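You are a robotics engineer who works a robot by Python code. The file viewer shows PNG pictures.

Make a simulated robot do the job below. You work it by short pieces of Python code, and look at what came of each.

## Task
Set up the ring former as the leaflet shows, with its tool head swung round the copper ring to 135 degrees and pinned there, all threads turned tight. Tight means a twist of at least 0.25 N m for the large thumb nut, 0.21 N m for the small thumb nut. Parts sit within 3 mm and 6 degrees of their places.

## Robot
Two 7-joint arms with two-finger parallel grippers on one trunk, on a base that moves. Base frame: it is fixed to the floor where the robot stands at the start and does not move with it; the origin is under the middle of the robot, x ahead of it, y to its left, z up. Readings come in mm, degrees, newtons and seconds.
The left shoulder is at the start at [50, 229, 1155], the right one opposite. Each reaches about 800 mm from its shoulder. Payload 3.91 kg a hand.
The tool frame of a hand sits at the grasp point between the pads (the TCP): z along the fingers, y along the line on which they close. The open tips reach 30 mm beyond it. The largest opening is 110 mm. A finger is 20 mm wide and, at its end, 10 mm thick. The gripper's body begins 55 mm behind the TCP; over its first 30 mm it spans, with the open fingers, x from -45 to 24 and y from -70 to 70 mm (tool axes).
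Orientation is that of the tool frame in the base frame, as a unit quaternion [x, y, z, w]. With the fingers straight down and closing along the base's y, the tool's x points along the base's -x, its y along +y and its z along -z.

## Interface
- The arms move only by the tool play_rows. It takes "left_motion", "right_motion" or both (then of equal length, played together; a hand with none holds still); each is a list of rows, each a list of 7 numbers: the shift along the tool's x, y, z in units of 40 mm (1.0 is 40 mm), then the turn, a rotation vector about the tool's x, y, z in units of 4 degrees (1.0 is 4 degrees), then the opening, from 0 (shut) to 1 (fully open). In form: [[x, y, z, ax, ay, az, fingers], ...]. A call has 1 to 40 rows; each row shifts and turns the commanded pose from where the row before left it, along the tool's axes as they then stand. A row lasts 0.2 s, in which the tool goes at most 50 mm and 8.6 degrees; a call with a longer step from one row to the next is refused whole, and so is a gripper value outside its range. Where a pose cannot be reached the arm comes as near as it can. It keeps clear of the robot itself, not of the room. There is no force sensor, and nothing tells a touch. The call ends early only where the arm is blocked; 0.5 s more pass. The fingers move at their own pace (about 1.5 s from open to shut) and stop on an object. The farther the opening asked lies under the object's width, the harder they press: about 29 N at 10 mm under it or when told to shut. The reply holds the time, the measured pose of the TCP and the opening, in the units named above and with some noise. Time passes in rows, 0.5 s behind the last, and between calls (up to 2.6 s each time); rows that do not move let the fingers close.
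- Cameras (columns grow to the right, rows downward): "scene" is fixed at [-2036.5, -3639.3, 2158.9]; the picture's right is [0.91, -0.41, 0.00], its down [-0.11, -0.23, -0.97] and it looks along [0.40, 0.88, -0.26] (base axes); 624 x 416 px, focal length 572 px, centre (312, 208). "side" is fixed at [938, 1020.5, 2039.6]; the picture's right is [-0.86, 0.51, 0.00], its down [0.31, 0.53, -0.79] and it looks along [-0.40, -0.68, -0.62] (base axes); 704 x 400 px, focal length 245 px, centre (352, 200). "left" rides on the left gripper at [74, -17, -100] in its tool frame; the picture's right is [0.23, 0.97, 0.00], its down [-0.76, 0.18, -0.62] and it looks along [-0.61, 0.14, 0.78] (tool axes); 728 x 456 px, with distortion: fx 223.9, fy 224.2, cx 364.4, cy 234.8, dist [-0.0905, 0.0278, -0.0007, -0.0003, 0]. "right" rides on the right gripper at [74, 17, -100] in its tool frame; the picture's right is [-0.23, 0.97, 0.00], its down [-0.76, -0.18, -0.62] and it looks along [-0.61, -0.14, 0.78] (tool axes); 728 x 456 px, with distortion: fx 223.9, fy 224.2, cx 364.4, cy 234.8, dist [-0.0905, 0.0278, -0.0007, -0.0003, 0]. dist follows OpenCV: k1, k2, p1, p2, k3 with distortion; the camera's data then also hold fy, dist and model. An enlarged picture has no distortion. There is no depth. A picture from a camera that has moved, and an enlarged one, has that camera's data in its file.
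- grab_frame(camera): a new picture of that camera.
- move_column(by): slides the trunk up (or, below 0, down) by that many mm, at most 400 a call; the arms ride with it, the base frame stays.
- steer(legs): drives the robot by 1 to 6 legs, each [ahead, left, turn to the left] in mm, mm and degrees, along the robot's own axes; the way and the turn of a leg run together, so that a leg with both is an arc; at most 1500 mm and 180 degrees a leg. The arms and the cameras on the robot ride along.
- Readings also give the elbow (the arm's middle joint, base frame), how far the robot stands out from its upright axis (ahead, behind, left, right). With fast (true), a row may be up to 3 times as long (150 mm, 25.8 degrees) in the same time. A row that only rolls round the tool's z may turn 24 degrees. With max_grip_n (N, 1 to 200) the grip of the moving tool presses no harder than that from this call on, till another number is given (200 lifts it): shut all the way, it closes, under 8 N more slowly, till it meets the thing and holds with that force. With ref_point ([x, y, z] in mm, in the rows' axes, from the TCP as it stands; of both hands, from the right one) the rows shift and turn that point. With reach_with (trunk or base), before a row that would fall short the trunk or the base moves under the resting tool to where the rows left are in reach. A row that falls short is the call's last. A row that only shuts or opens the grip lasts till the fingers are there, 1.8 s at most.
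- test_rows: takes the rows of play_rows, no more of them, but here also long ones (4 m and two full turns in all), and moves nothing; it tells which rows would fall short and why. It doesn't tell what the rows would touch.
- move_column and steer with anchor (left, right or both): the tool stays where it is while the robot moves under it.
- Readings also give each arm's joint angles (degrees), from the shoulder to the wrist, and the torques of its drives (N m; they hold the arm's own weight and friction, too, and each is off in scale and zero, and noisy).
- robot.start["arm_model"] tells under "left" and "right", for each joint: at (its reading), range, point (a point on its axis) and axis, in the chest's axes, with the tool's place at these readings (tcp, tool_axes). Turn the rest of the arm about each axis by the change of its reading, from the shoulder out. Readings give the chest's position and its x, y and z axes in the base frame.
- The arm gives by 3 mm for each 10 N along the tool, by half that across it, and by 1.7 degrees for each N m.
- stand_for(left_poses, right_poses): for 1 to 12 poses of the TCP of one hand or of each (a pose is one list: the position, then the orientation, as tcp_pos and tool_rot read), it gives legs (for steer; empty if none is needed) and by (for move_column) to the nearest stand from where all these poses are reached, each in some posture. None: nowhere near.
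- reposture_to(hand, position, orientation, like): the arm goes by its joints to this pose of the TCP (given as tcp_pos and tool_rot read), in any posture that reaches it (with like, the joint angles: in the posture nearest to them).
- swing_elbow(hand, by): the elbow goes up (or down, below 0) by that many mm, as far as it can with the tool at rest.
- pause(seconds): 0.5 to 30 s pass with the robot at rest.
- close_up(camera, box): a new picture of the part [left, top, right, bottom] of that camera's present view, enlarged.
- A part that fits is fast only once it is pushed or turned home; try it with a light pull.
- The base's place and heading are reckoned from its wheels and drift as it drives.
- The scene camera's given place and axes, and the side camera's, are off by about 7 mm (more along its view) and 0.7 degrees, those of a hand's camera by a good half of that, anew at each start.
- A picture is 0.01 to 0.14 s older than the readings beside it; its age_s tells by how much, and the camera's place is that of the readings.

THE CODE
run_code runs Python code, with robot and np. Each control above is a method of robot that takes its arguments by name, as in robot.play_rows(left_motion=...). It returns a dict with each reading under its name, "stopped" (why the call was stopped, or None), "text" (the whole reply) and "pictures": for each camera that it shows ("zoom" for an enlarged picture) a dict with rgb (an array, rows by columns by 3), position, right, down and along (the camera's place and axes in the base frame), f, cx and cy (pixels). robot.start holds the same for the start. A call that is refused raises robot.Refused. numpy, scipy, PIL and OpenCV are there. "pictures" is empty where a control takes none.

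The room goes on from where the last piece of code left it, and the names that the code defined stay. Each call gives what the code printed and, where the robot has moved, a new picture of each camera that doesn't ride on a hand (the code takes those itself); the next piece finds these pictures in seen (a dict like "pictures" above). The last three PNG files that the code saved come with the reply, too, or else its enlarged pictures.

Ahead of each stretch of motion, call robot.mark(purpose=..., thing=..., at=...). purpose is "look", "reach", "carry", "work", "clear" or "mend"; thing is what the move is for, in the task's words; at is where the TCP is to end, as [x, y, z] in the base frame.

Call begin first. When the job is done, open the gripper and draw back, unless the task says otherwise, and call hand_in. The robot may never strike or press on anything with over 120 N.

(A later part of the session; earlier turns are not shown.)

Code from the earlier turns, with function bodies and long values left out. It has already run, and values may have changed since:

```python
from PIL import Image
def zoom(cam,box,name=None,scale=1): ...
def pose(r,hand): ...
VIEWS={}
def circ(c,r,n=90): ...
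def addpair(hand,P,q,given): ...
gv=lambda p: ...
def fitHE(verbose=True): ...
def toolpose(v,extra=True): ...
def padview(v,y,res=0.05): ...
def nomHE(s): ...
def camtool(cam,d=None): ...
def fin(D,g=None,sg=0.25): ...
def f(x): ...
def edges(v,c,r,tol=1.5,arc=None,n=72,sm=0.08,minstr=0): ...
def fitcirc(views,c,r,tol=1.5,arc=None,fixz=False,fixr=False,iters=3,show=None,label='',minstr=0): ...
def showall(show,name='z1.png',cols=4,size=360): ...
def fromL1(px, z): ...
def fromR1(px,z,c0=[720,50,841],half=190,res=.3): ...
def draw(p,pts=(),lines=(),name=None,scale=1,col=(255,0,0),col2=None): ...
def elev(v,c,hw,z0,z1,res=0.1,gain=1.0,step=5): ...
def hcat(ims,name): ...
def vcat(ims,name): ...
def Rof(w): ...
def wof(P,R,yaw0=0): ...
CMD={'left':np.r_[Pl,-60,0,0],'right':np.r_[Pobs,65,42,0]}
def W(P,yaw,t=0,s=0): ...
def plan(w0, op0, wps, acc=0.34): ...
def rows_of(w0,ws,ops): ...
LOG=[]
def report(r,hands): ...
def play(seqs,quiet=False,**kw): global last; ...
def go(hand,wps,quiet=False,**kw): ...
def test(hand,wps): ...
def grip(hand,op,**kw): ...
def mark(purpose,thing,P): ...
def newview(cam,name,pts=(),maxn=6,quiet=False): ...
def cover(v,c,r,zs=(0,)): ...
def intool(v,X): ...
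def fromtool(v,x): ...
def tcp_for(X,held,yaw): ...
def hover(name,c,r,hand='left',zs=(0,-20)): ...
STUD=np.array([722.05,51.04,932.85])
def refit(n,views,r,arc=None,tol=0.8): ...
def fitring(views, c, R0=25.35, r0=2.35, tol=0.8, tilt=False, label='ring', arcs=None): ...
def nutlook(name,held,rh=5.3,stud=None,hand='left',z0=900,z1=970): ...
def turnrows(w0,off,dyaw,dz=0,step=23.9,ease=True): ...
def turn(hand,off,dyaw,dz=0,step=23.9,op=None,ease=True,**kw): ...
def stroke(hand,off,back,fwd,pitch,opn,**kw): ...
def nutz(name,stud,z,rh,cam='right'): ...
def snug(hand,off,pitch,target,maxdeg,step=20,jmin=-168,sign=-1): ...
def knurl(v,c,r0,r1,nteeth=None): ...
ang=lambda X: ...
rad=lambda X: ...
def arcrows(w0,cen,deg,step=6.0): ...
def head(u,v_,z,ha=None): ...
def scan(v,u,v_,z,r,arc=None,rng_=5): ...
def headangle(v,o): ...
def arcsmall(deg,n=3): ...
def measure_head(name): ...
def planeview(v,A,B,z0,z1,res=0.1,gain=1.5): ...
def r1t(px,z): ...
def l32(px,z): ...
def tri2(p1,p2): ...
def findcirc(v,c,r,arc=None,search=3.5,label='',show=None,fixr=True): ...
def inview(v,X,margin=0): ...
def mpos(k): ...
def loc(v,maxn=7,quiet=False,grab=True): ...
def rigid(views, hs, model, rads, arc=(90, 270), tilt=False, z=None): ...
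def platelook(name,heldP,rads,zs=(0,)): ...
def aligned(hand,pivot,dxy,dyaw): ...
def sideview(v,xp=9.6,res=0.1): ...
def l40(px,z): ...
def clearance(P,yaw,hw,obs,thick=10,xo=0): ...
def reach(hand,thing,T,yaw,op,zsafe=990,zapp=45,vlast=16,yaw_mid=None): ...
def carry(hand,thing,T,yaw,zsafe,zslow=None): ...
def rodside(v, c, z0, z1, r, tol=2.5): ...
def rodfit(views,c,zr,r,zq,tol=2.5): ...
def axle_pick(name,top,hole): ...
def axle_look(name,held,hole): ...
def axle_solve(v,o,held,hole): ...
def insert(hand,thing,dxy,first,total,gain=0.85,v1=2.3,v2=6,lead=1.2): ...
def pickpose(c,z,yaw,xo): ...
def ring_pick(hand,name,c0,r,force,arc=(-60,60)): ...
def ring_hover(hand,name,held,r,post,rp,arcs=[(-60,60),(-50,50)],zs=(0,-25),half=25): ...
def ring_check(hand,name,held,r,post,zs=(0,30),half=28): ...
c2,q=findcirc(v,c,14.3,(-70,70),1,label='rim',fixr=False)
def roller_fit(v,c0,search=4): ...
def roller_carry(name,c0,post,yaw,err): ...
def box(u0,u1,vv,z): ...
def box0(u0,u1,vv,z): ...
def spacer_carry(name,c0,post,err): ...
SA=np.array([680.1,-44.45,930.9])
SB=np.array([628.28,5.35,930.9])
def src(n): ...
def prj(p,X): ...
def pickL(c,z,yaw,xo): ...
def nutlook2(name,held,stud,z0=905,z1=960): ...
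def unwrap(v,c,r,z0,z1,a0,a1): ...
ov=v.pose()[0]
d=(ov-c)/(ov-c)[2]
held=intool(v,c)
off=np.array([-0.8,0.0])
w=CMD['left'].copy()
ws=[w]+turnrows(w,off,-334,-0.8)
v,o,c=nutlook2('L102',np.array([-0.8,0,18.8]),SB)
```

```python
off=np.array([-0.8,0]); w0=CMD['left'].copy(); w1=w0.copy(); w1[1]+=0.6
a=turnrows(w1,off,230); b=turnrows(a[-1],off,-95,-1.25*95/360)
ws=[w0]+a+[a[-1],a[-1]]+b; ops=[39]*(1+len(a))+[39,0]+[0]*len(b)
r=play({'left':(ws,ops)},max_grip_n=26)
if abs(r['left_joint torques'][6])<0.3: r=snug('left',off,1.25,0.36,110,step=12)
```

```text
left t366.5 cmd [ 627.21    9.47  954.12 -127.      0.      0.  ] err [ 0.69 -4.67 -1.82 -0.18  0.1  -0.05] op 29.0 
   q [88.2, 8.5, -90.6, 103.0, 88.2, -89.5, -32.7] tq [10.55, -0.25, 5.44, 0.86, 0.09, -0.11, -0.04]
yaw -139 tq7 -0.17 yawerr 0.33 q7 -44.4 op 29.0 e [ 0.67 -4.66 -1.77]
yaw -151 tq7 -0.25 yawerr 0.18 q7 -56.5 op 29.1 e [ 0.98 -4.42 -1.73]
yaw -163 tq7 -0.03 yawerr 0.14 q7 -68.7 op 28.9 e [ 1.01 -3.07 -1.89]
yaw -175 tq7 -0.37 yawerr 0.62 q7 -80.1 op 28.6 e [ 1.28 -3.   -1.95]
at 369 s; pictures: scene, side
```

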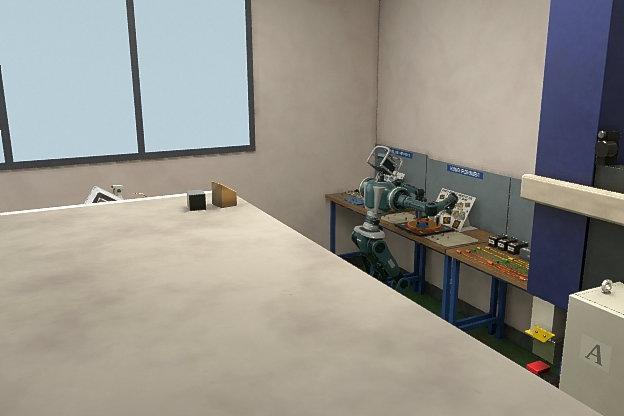

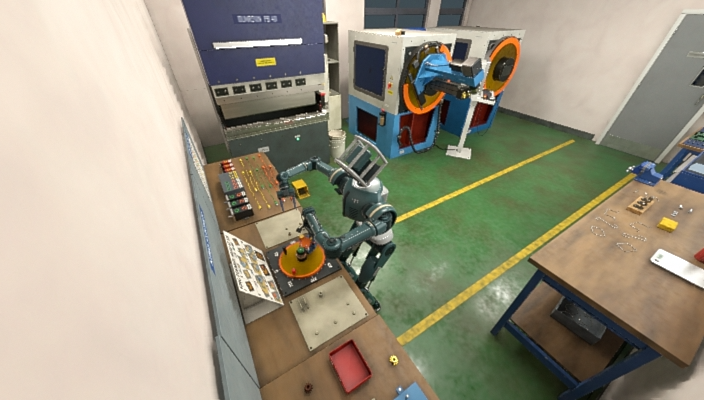

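```python
def ownnut(name,stud):
    v=newview('left',name,quiet=True); P=np.r_[stud[:2],933.7]; cover(v,P,20,(0,-10))
    c,q=findcirc(v,P,4.33,(100,260),1.5,label='own'); print(v.w,intool(v,c)); return v,c
va,ca=ownnut('L103',SB)
r=turn('left',off,-5,0,ease=False)
vb,cb=ownnut('L104',SB)
vcat([unwrap(va,ca,14.6,921,935,-60,60),unwrap(vb,cb,14.6,921,935,-60,60)],'z2.png')
hcat([draw(q_.aim(c_-[0,0,4],22,700),lines=[circ(c_,4.33)]) for q_,c_ in ((va,ca),(vb,cb))],'z1.png')
```

```text
own [628.41   5.38 933.7 ] r 4.33 med 0.00 in 61/70
[ 629.78    5.49  951.93 -174.23    0.12   -0.12] [-1.34  0.01 18.23]
left t369.3 cmd [ 627.52    8.83  953.95 -180.      0.      0.  ] err [ 1.08 -2.73 -1.95  0.57  0.    0.  ] op 28.3 
   q [88.2, 8.5, -91.1, 102.9, 88.0, -89.2, -85.2] tq [10.46, -0.05, 5.8, 1.94, 0.39, 0.07, -0.35]
own [628.23   5.77 933.7 ] r 4.33 med 0.02 in 64/70
[ 629.65    5.78  951.91 -179.53    0.07   -0.06] [-1.4   0.02 18.21]
at 369 s; pictures: scene, side, z2.png, z1.png
```

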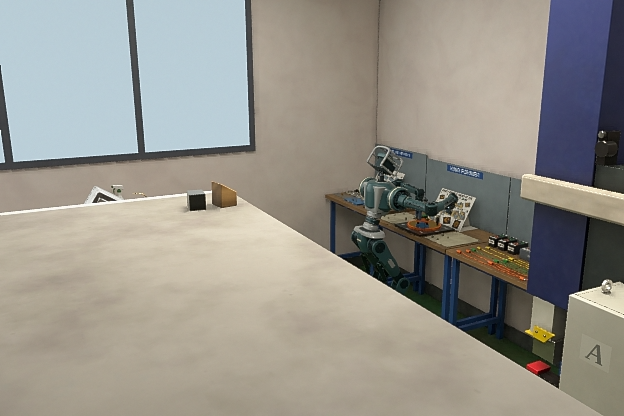

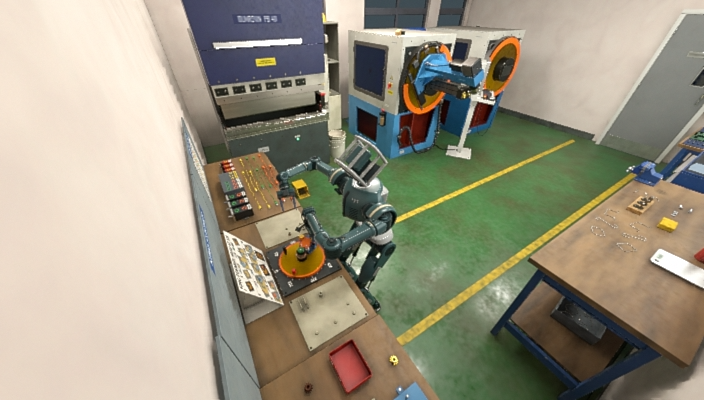

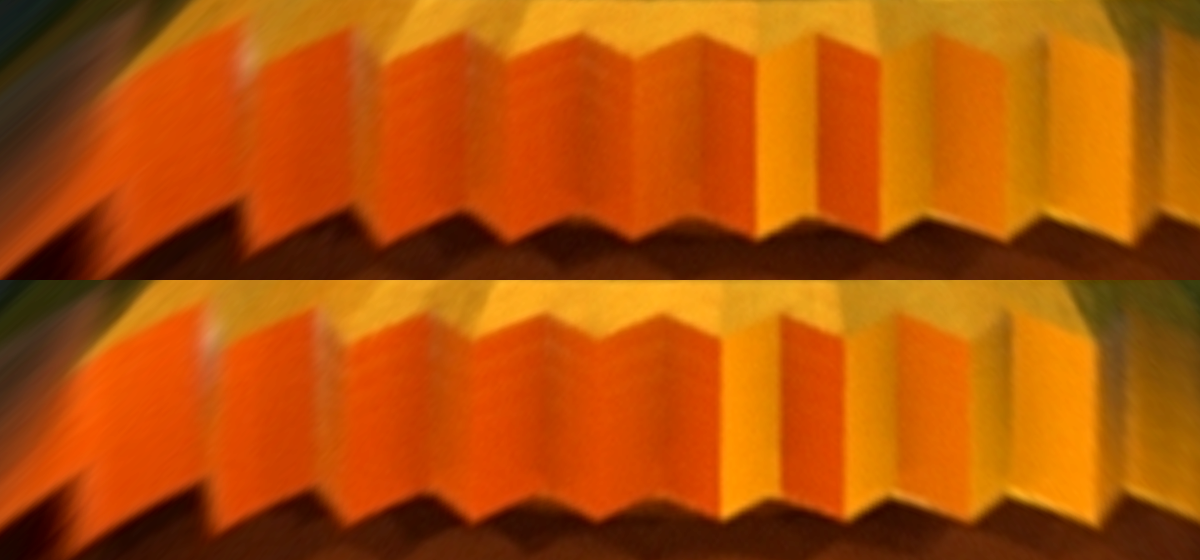

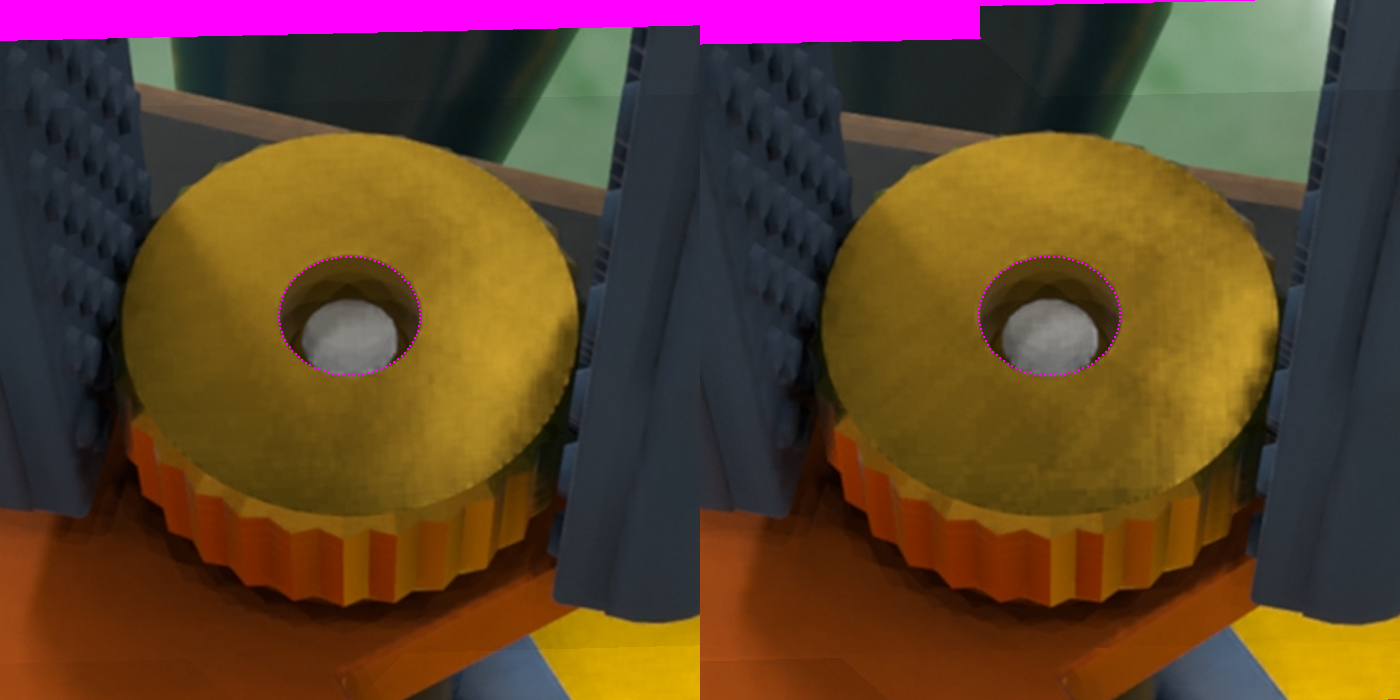

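```python
PF=W([610,190,1060],-100,38)
mark('clear','small thumb nut',PF[:3]); r=grip('left',44)
w=CMD['left']
wps=[(W([w[0],w[1],1000],w[3]),None,30,20),(W([620,95,1045],-142,14),75,45,50),(PF,None,40)]
test('left',wps)
r=go('left',wps)
v=newview('left','L105'); o=newview('right','L105o')
for q_ in (v,o):
    cover(q_,np.r_[665,0,905],70,(0,)); cover(q_,np.r_[722,51,900],45,(-20,25)); cover(q_,np.r_[799,131,870],30)
hcat([draw(q_.aim(np.r_[688,15,900],85,800)) for q_ in (v,o)],'z1.png')
ims=[]
for cam in ('left','right'):
    ims.append(Image.fromarray(robot.grab_frame(camera=cam)['pictures'][cam]['rgb']).rotate(180))
hcat(ims,'z2.png')
p=zoom('side',[225,200,365,350],'z3.png',1.6)
```

```text
left t370.1 cmd [ 627.52    8.83  953.95 -180.      0.      0.  ] err [ 0.58 -2.73 -1.95 -0.11  0.11 -0.11] op 43.5 
   q [88.2, 8.4, -91.1, 103.0, 88.0, -89.2, -85.7] tq [10.99, 0.51, 5.67, 0.82, -0.01, 0.09, -0.03]
16 every row is in reach
left t373.7 cmd [ 610.  190. 1060. -100.   38.    0.] err [ 0.5  -3.5  -2.1  -0.14  0.37  0.17] op 75.5 
   q [82.1, 64.0, -70.0, 125.6, 118.6, -72.3, -40.0] tq [8.33, 1.32, 4.54, 0.07, 0.52, 0.42, -0.02]
loc L105 ['nuthole', 'n180', 'n0', 'n135', 't1'] drop [] cost 4.6 extra [ 1.13 -0.35  0.06  0.04 -0.01  0.07] 
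   tool [ 611.63  187.23 1057.71 -100.13   38.29    0.16] err [ 1.63 -2.77 -2.29 -0.13  0.29  0.16]
loc L105o ['n90', 'n135', 't4', 'n45', 'n180', 'n0'] drop [] cost 3.8 extra [ 0.18 -0.81 -1.17  0.07  0.04  0.  ] 
   tool [ 680.08 -236.23 1043.05   79.93   46.2    -0.09] err [ 0.08 -1.23 -1.95 -0.07  0.2  -0.09]
2.67 times; it has an f, cx and cy of its own (400, 704, 3)
at 374 s; pictures: scene, side, z1.png, z2.png, z3.png
```

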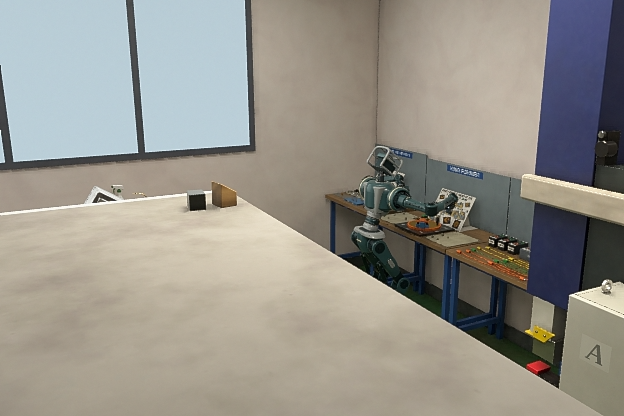

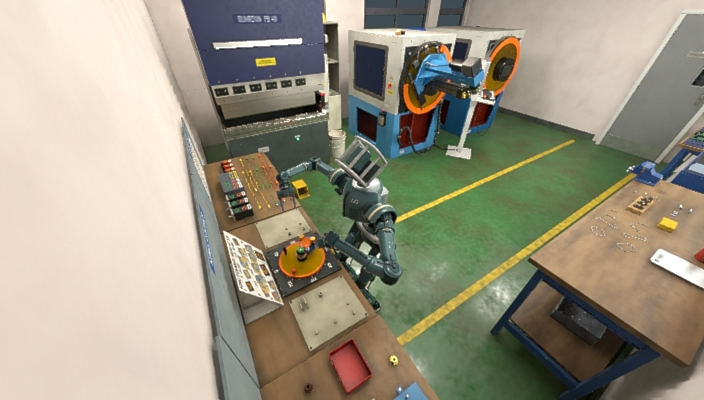

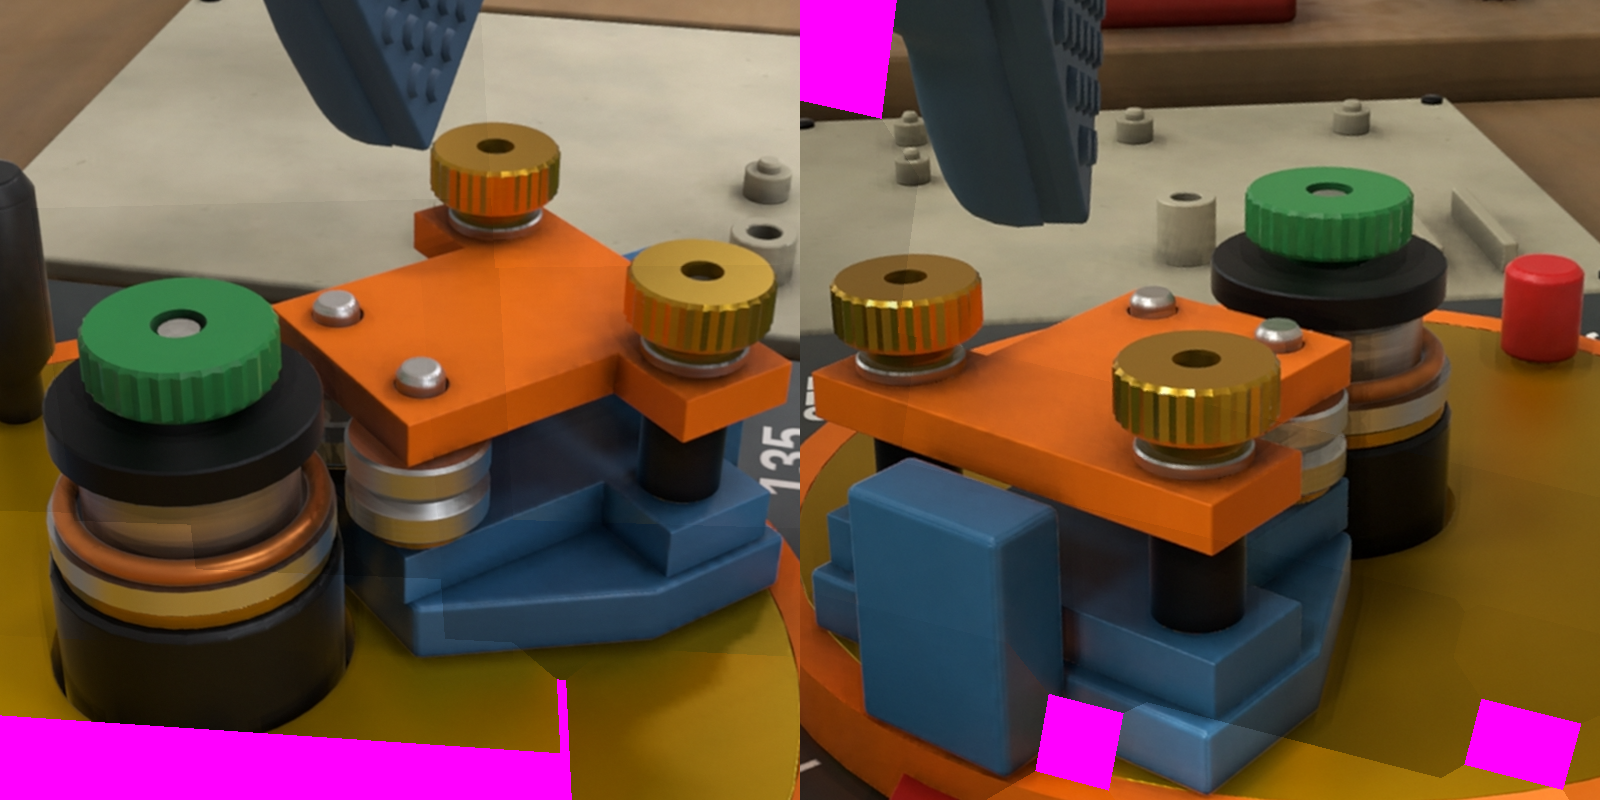

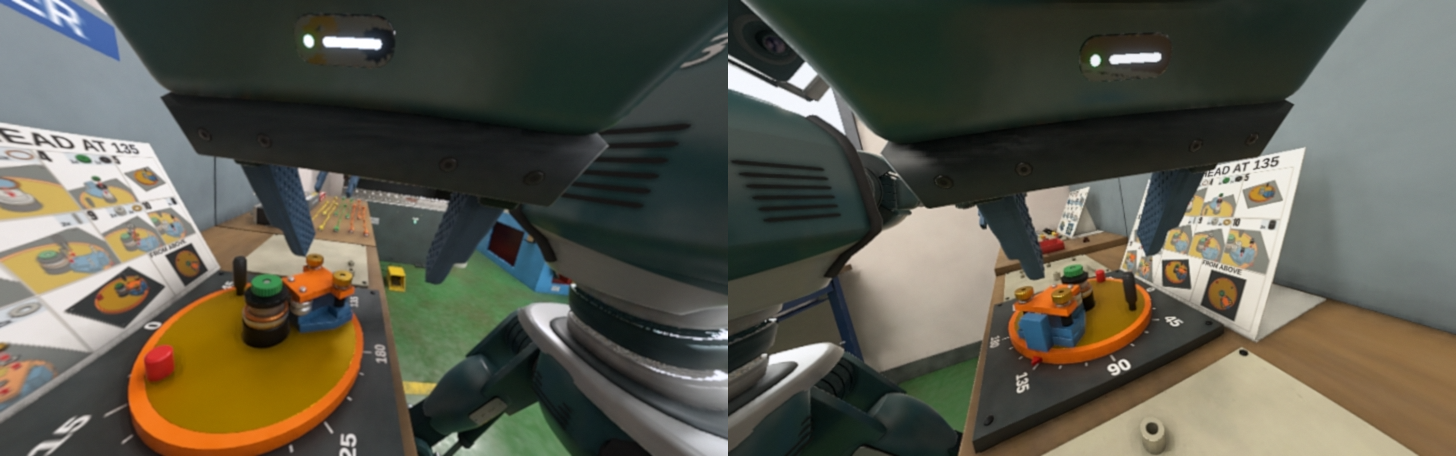

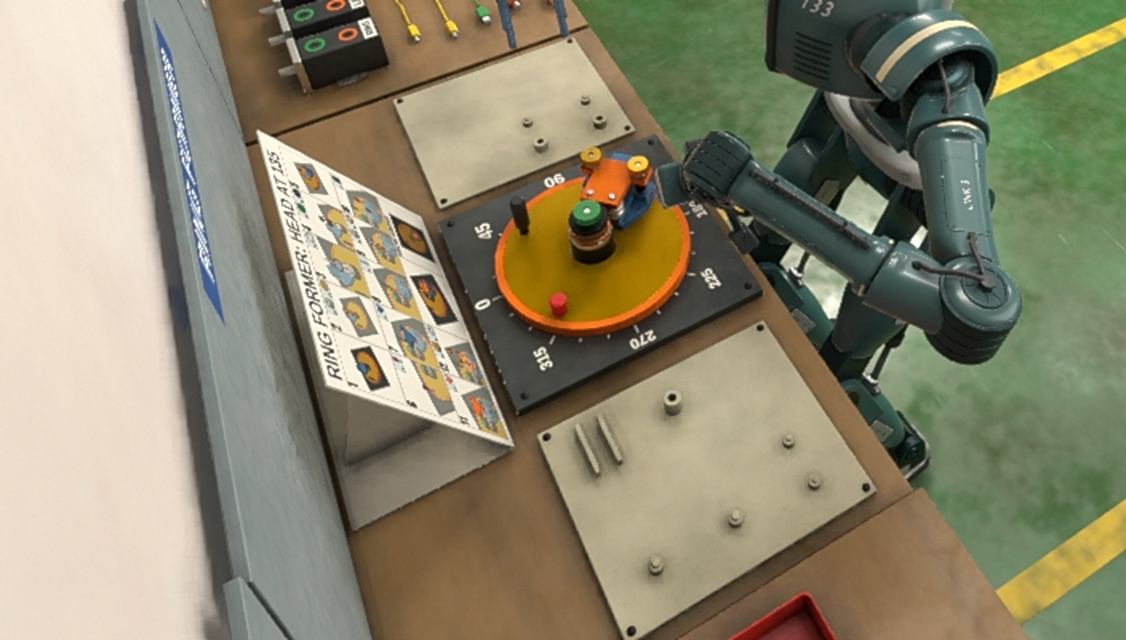

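```python
cA,_=fitcirc([v,o],np.r_[SA[:2],933.7],4.33,0.6,None,fixr=True,label='nut A')
cB,_=fitcirc([v,o],np.r_[SB[:2],933.7],4.33,0.6,None,fixr=True,label='nut B')
cG,_=fitcirc([v,o],np.r_[STUD[:2],934.2],5.3,0.6,None,fixr=True,label='green')
m=(cA+cB)/2; print('head angle',1.25-np.degrees(np.arctan2(m[1]-cG[1],m[0]-cG[0])))
for cmd,r_ in LOG:
    if np.linalg.norm(cmd['left'][:2]-STUD[:2])<5 and 945<cmd['left'][2]<958 and r_['left_opening']<40 and r_['left_opening']>30:
        P,R=pose(r_,'left'); e=wof(P,R,cmd['left'][3])-cmd['left']
        print('t',r_.get('time'),'yaw %.0f z %.1f'%(cmd['left'][3],cmd['left'][2]),'tq7',r_['left_joint torques'][6],'lag %.2f'%e[3],'q7',r_['left_joint angles'][6],'op',r_['left_opening'])
g=np.r_[STUD[:2],934.2]
vcat([unwrap(VIEWS['L30'],c2 if False else g,18.6,923,936,50,170),unwrap(VIEWS['R72o'],g,18.6,923,936,50,170),unwrap(v,g,18.6,923,936,50,170)],'z1.png')
a=np.r_[SA[:2],933.7]
vcat([unwrap(VIEWS['L97o'],a,14.6,921,935,-150,-30),unwrap(o,a,14.6,921,935,-150,-30)],'z2.png')
cover(o,np.r_[625,-50,850],35); cover(v,np.r_[799.6,131.6,870],30)
hcat([draw(o.aim(np.r_[622,-55,845],40,700)),draw(v.aim(np.r_[799.6,131.6,868],30,700))],'z3.png')
```

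```text
nut A [679.79 -44.27 933.72] r 4.33 med 0.05 in 121/143
nut B [628.28   5.66 933.7 ] r 4.33 med 0.10 in 89/143
green [722.    51.06 934.23] r 5.30 med 0.07 in 109/136
head angle 135.2514447678006
t None yaw 92 z 957.9 tq7 0.03 lag -0.22 q7 167.5 op 36.2
t None yaw -242 z 957.6 tq7 -0.07 lag -0.26 q7 -166.9 op 36.2
t None yaw -242 z 956.2 tq7 -0.08 lag -0.01 q7 -166.8 op 36.3
t None yaw -242 z 954.8 tq7 0.03 lag -0.26 q7 -166.5 op 36.7
t None yaw -242 z 953.4 tq7 -0.04 lag -0.10 q7 -166.8 op 37.0
t None yaw -62 z 952.9 tq7 -0.13 lag -0.01 q7 13.6 op 36.0
t None yaw -84 z 952.9 tq7 -0.43 lag 0.49 q7 -8.0 op 37.1
t None yaw -90 z 952.9 tq7 -0.33 lag 0.65 q7 -14.0 op 37.0
at 374 s; pictures: z1.png, z2.png, z3.png
```

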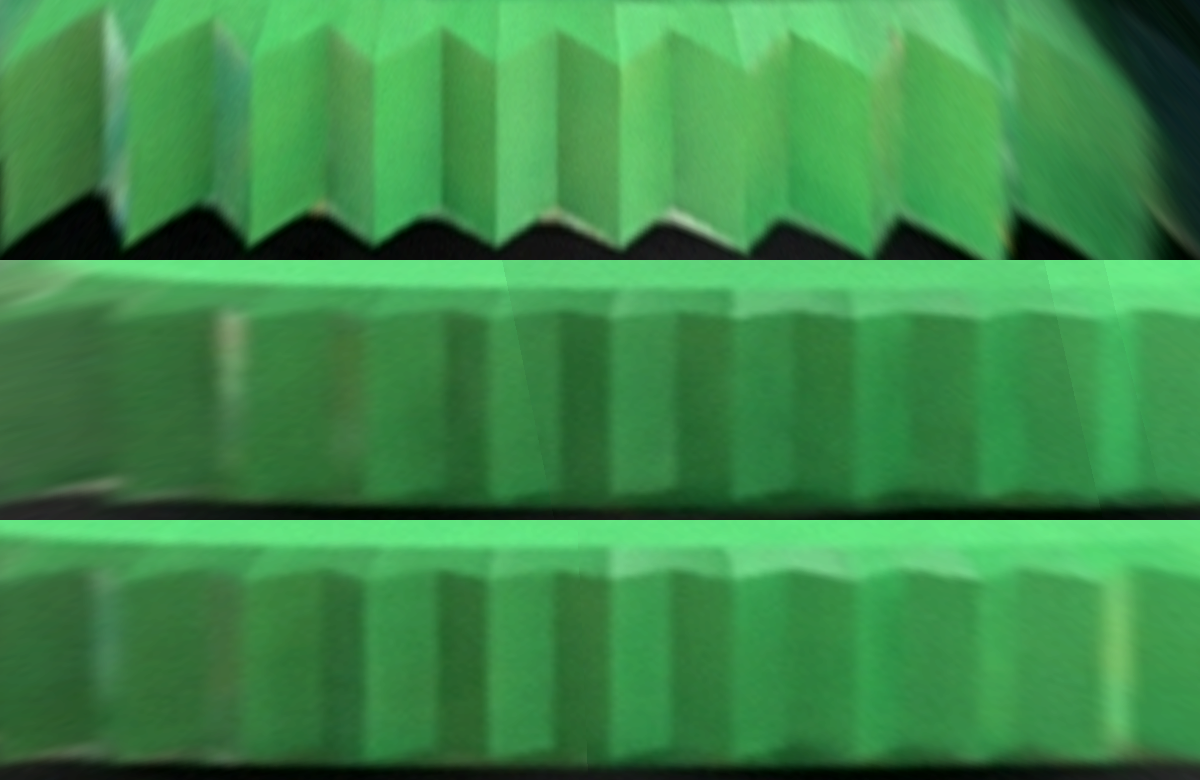

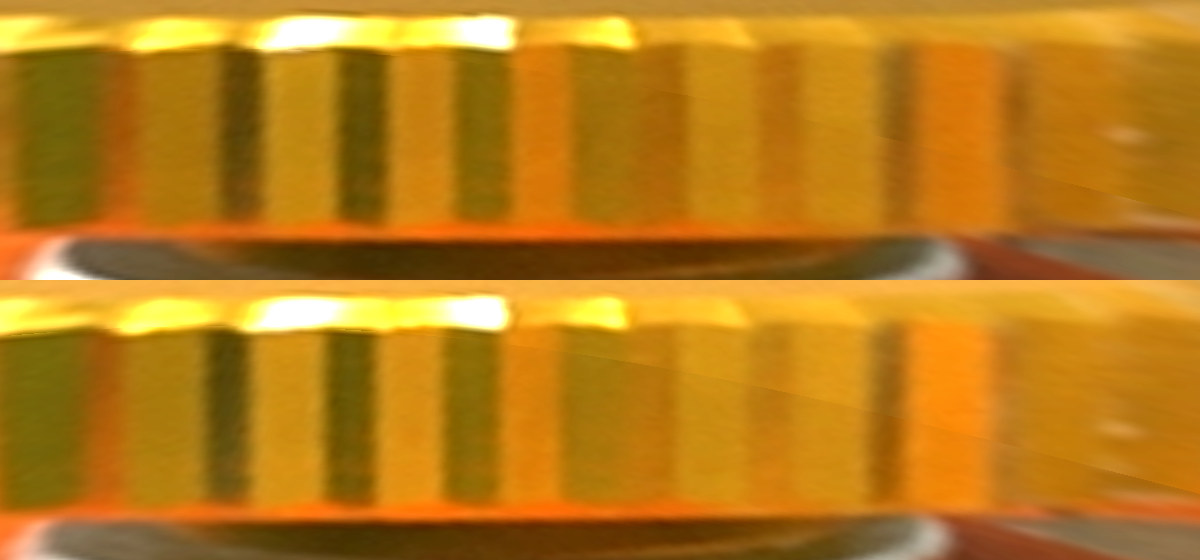

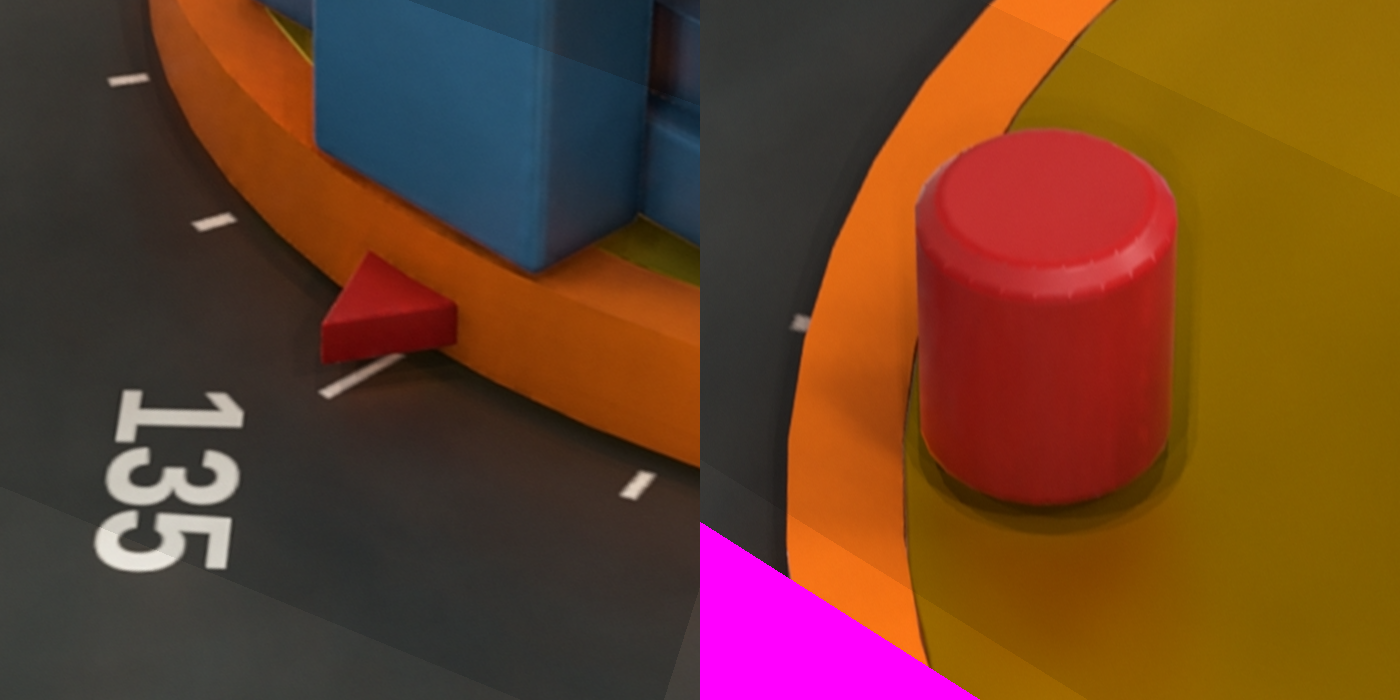

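Request:
hand_in()

```text
Handed in.
```

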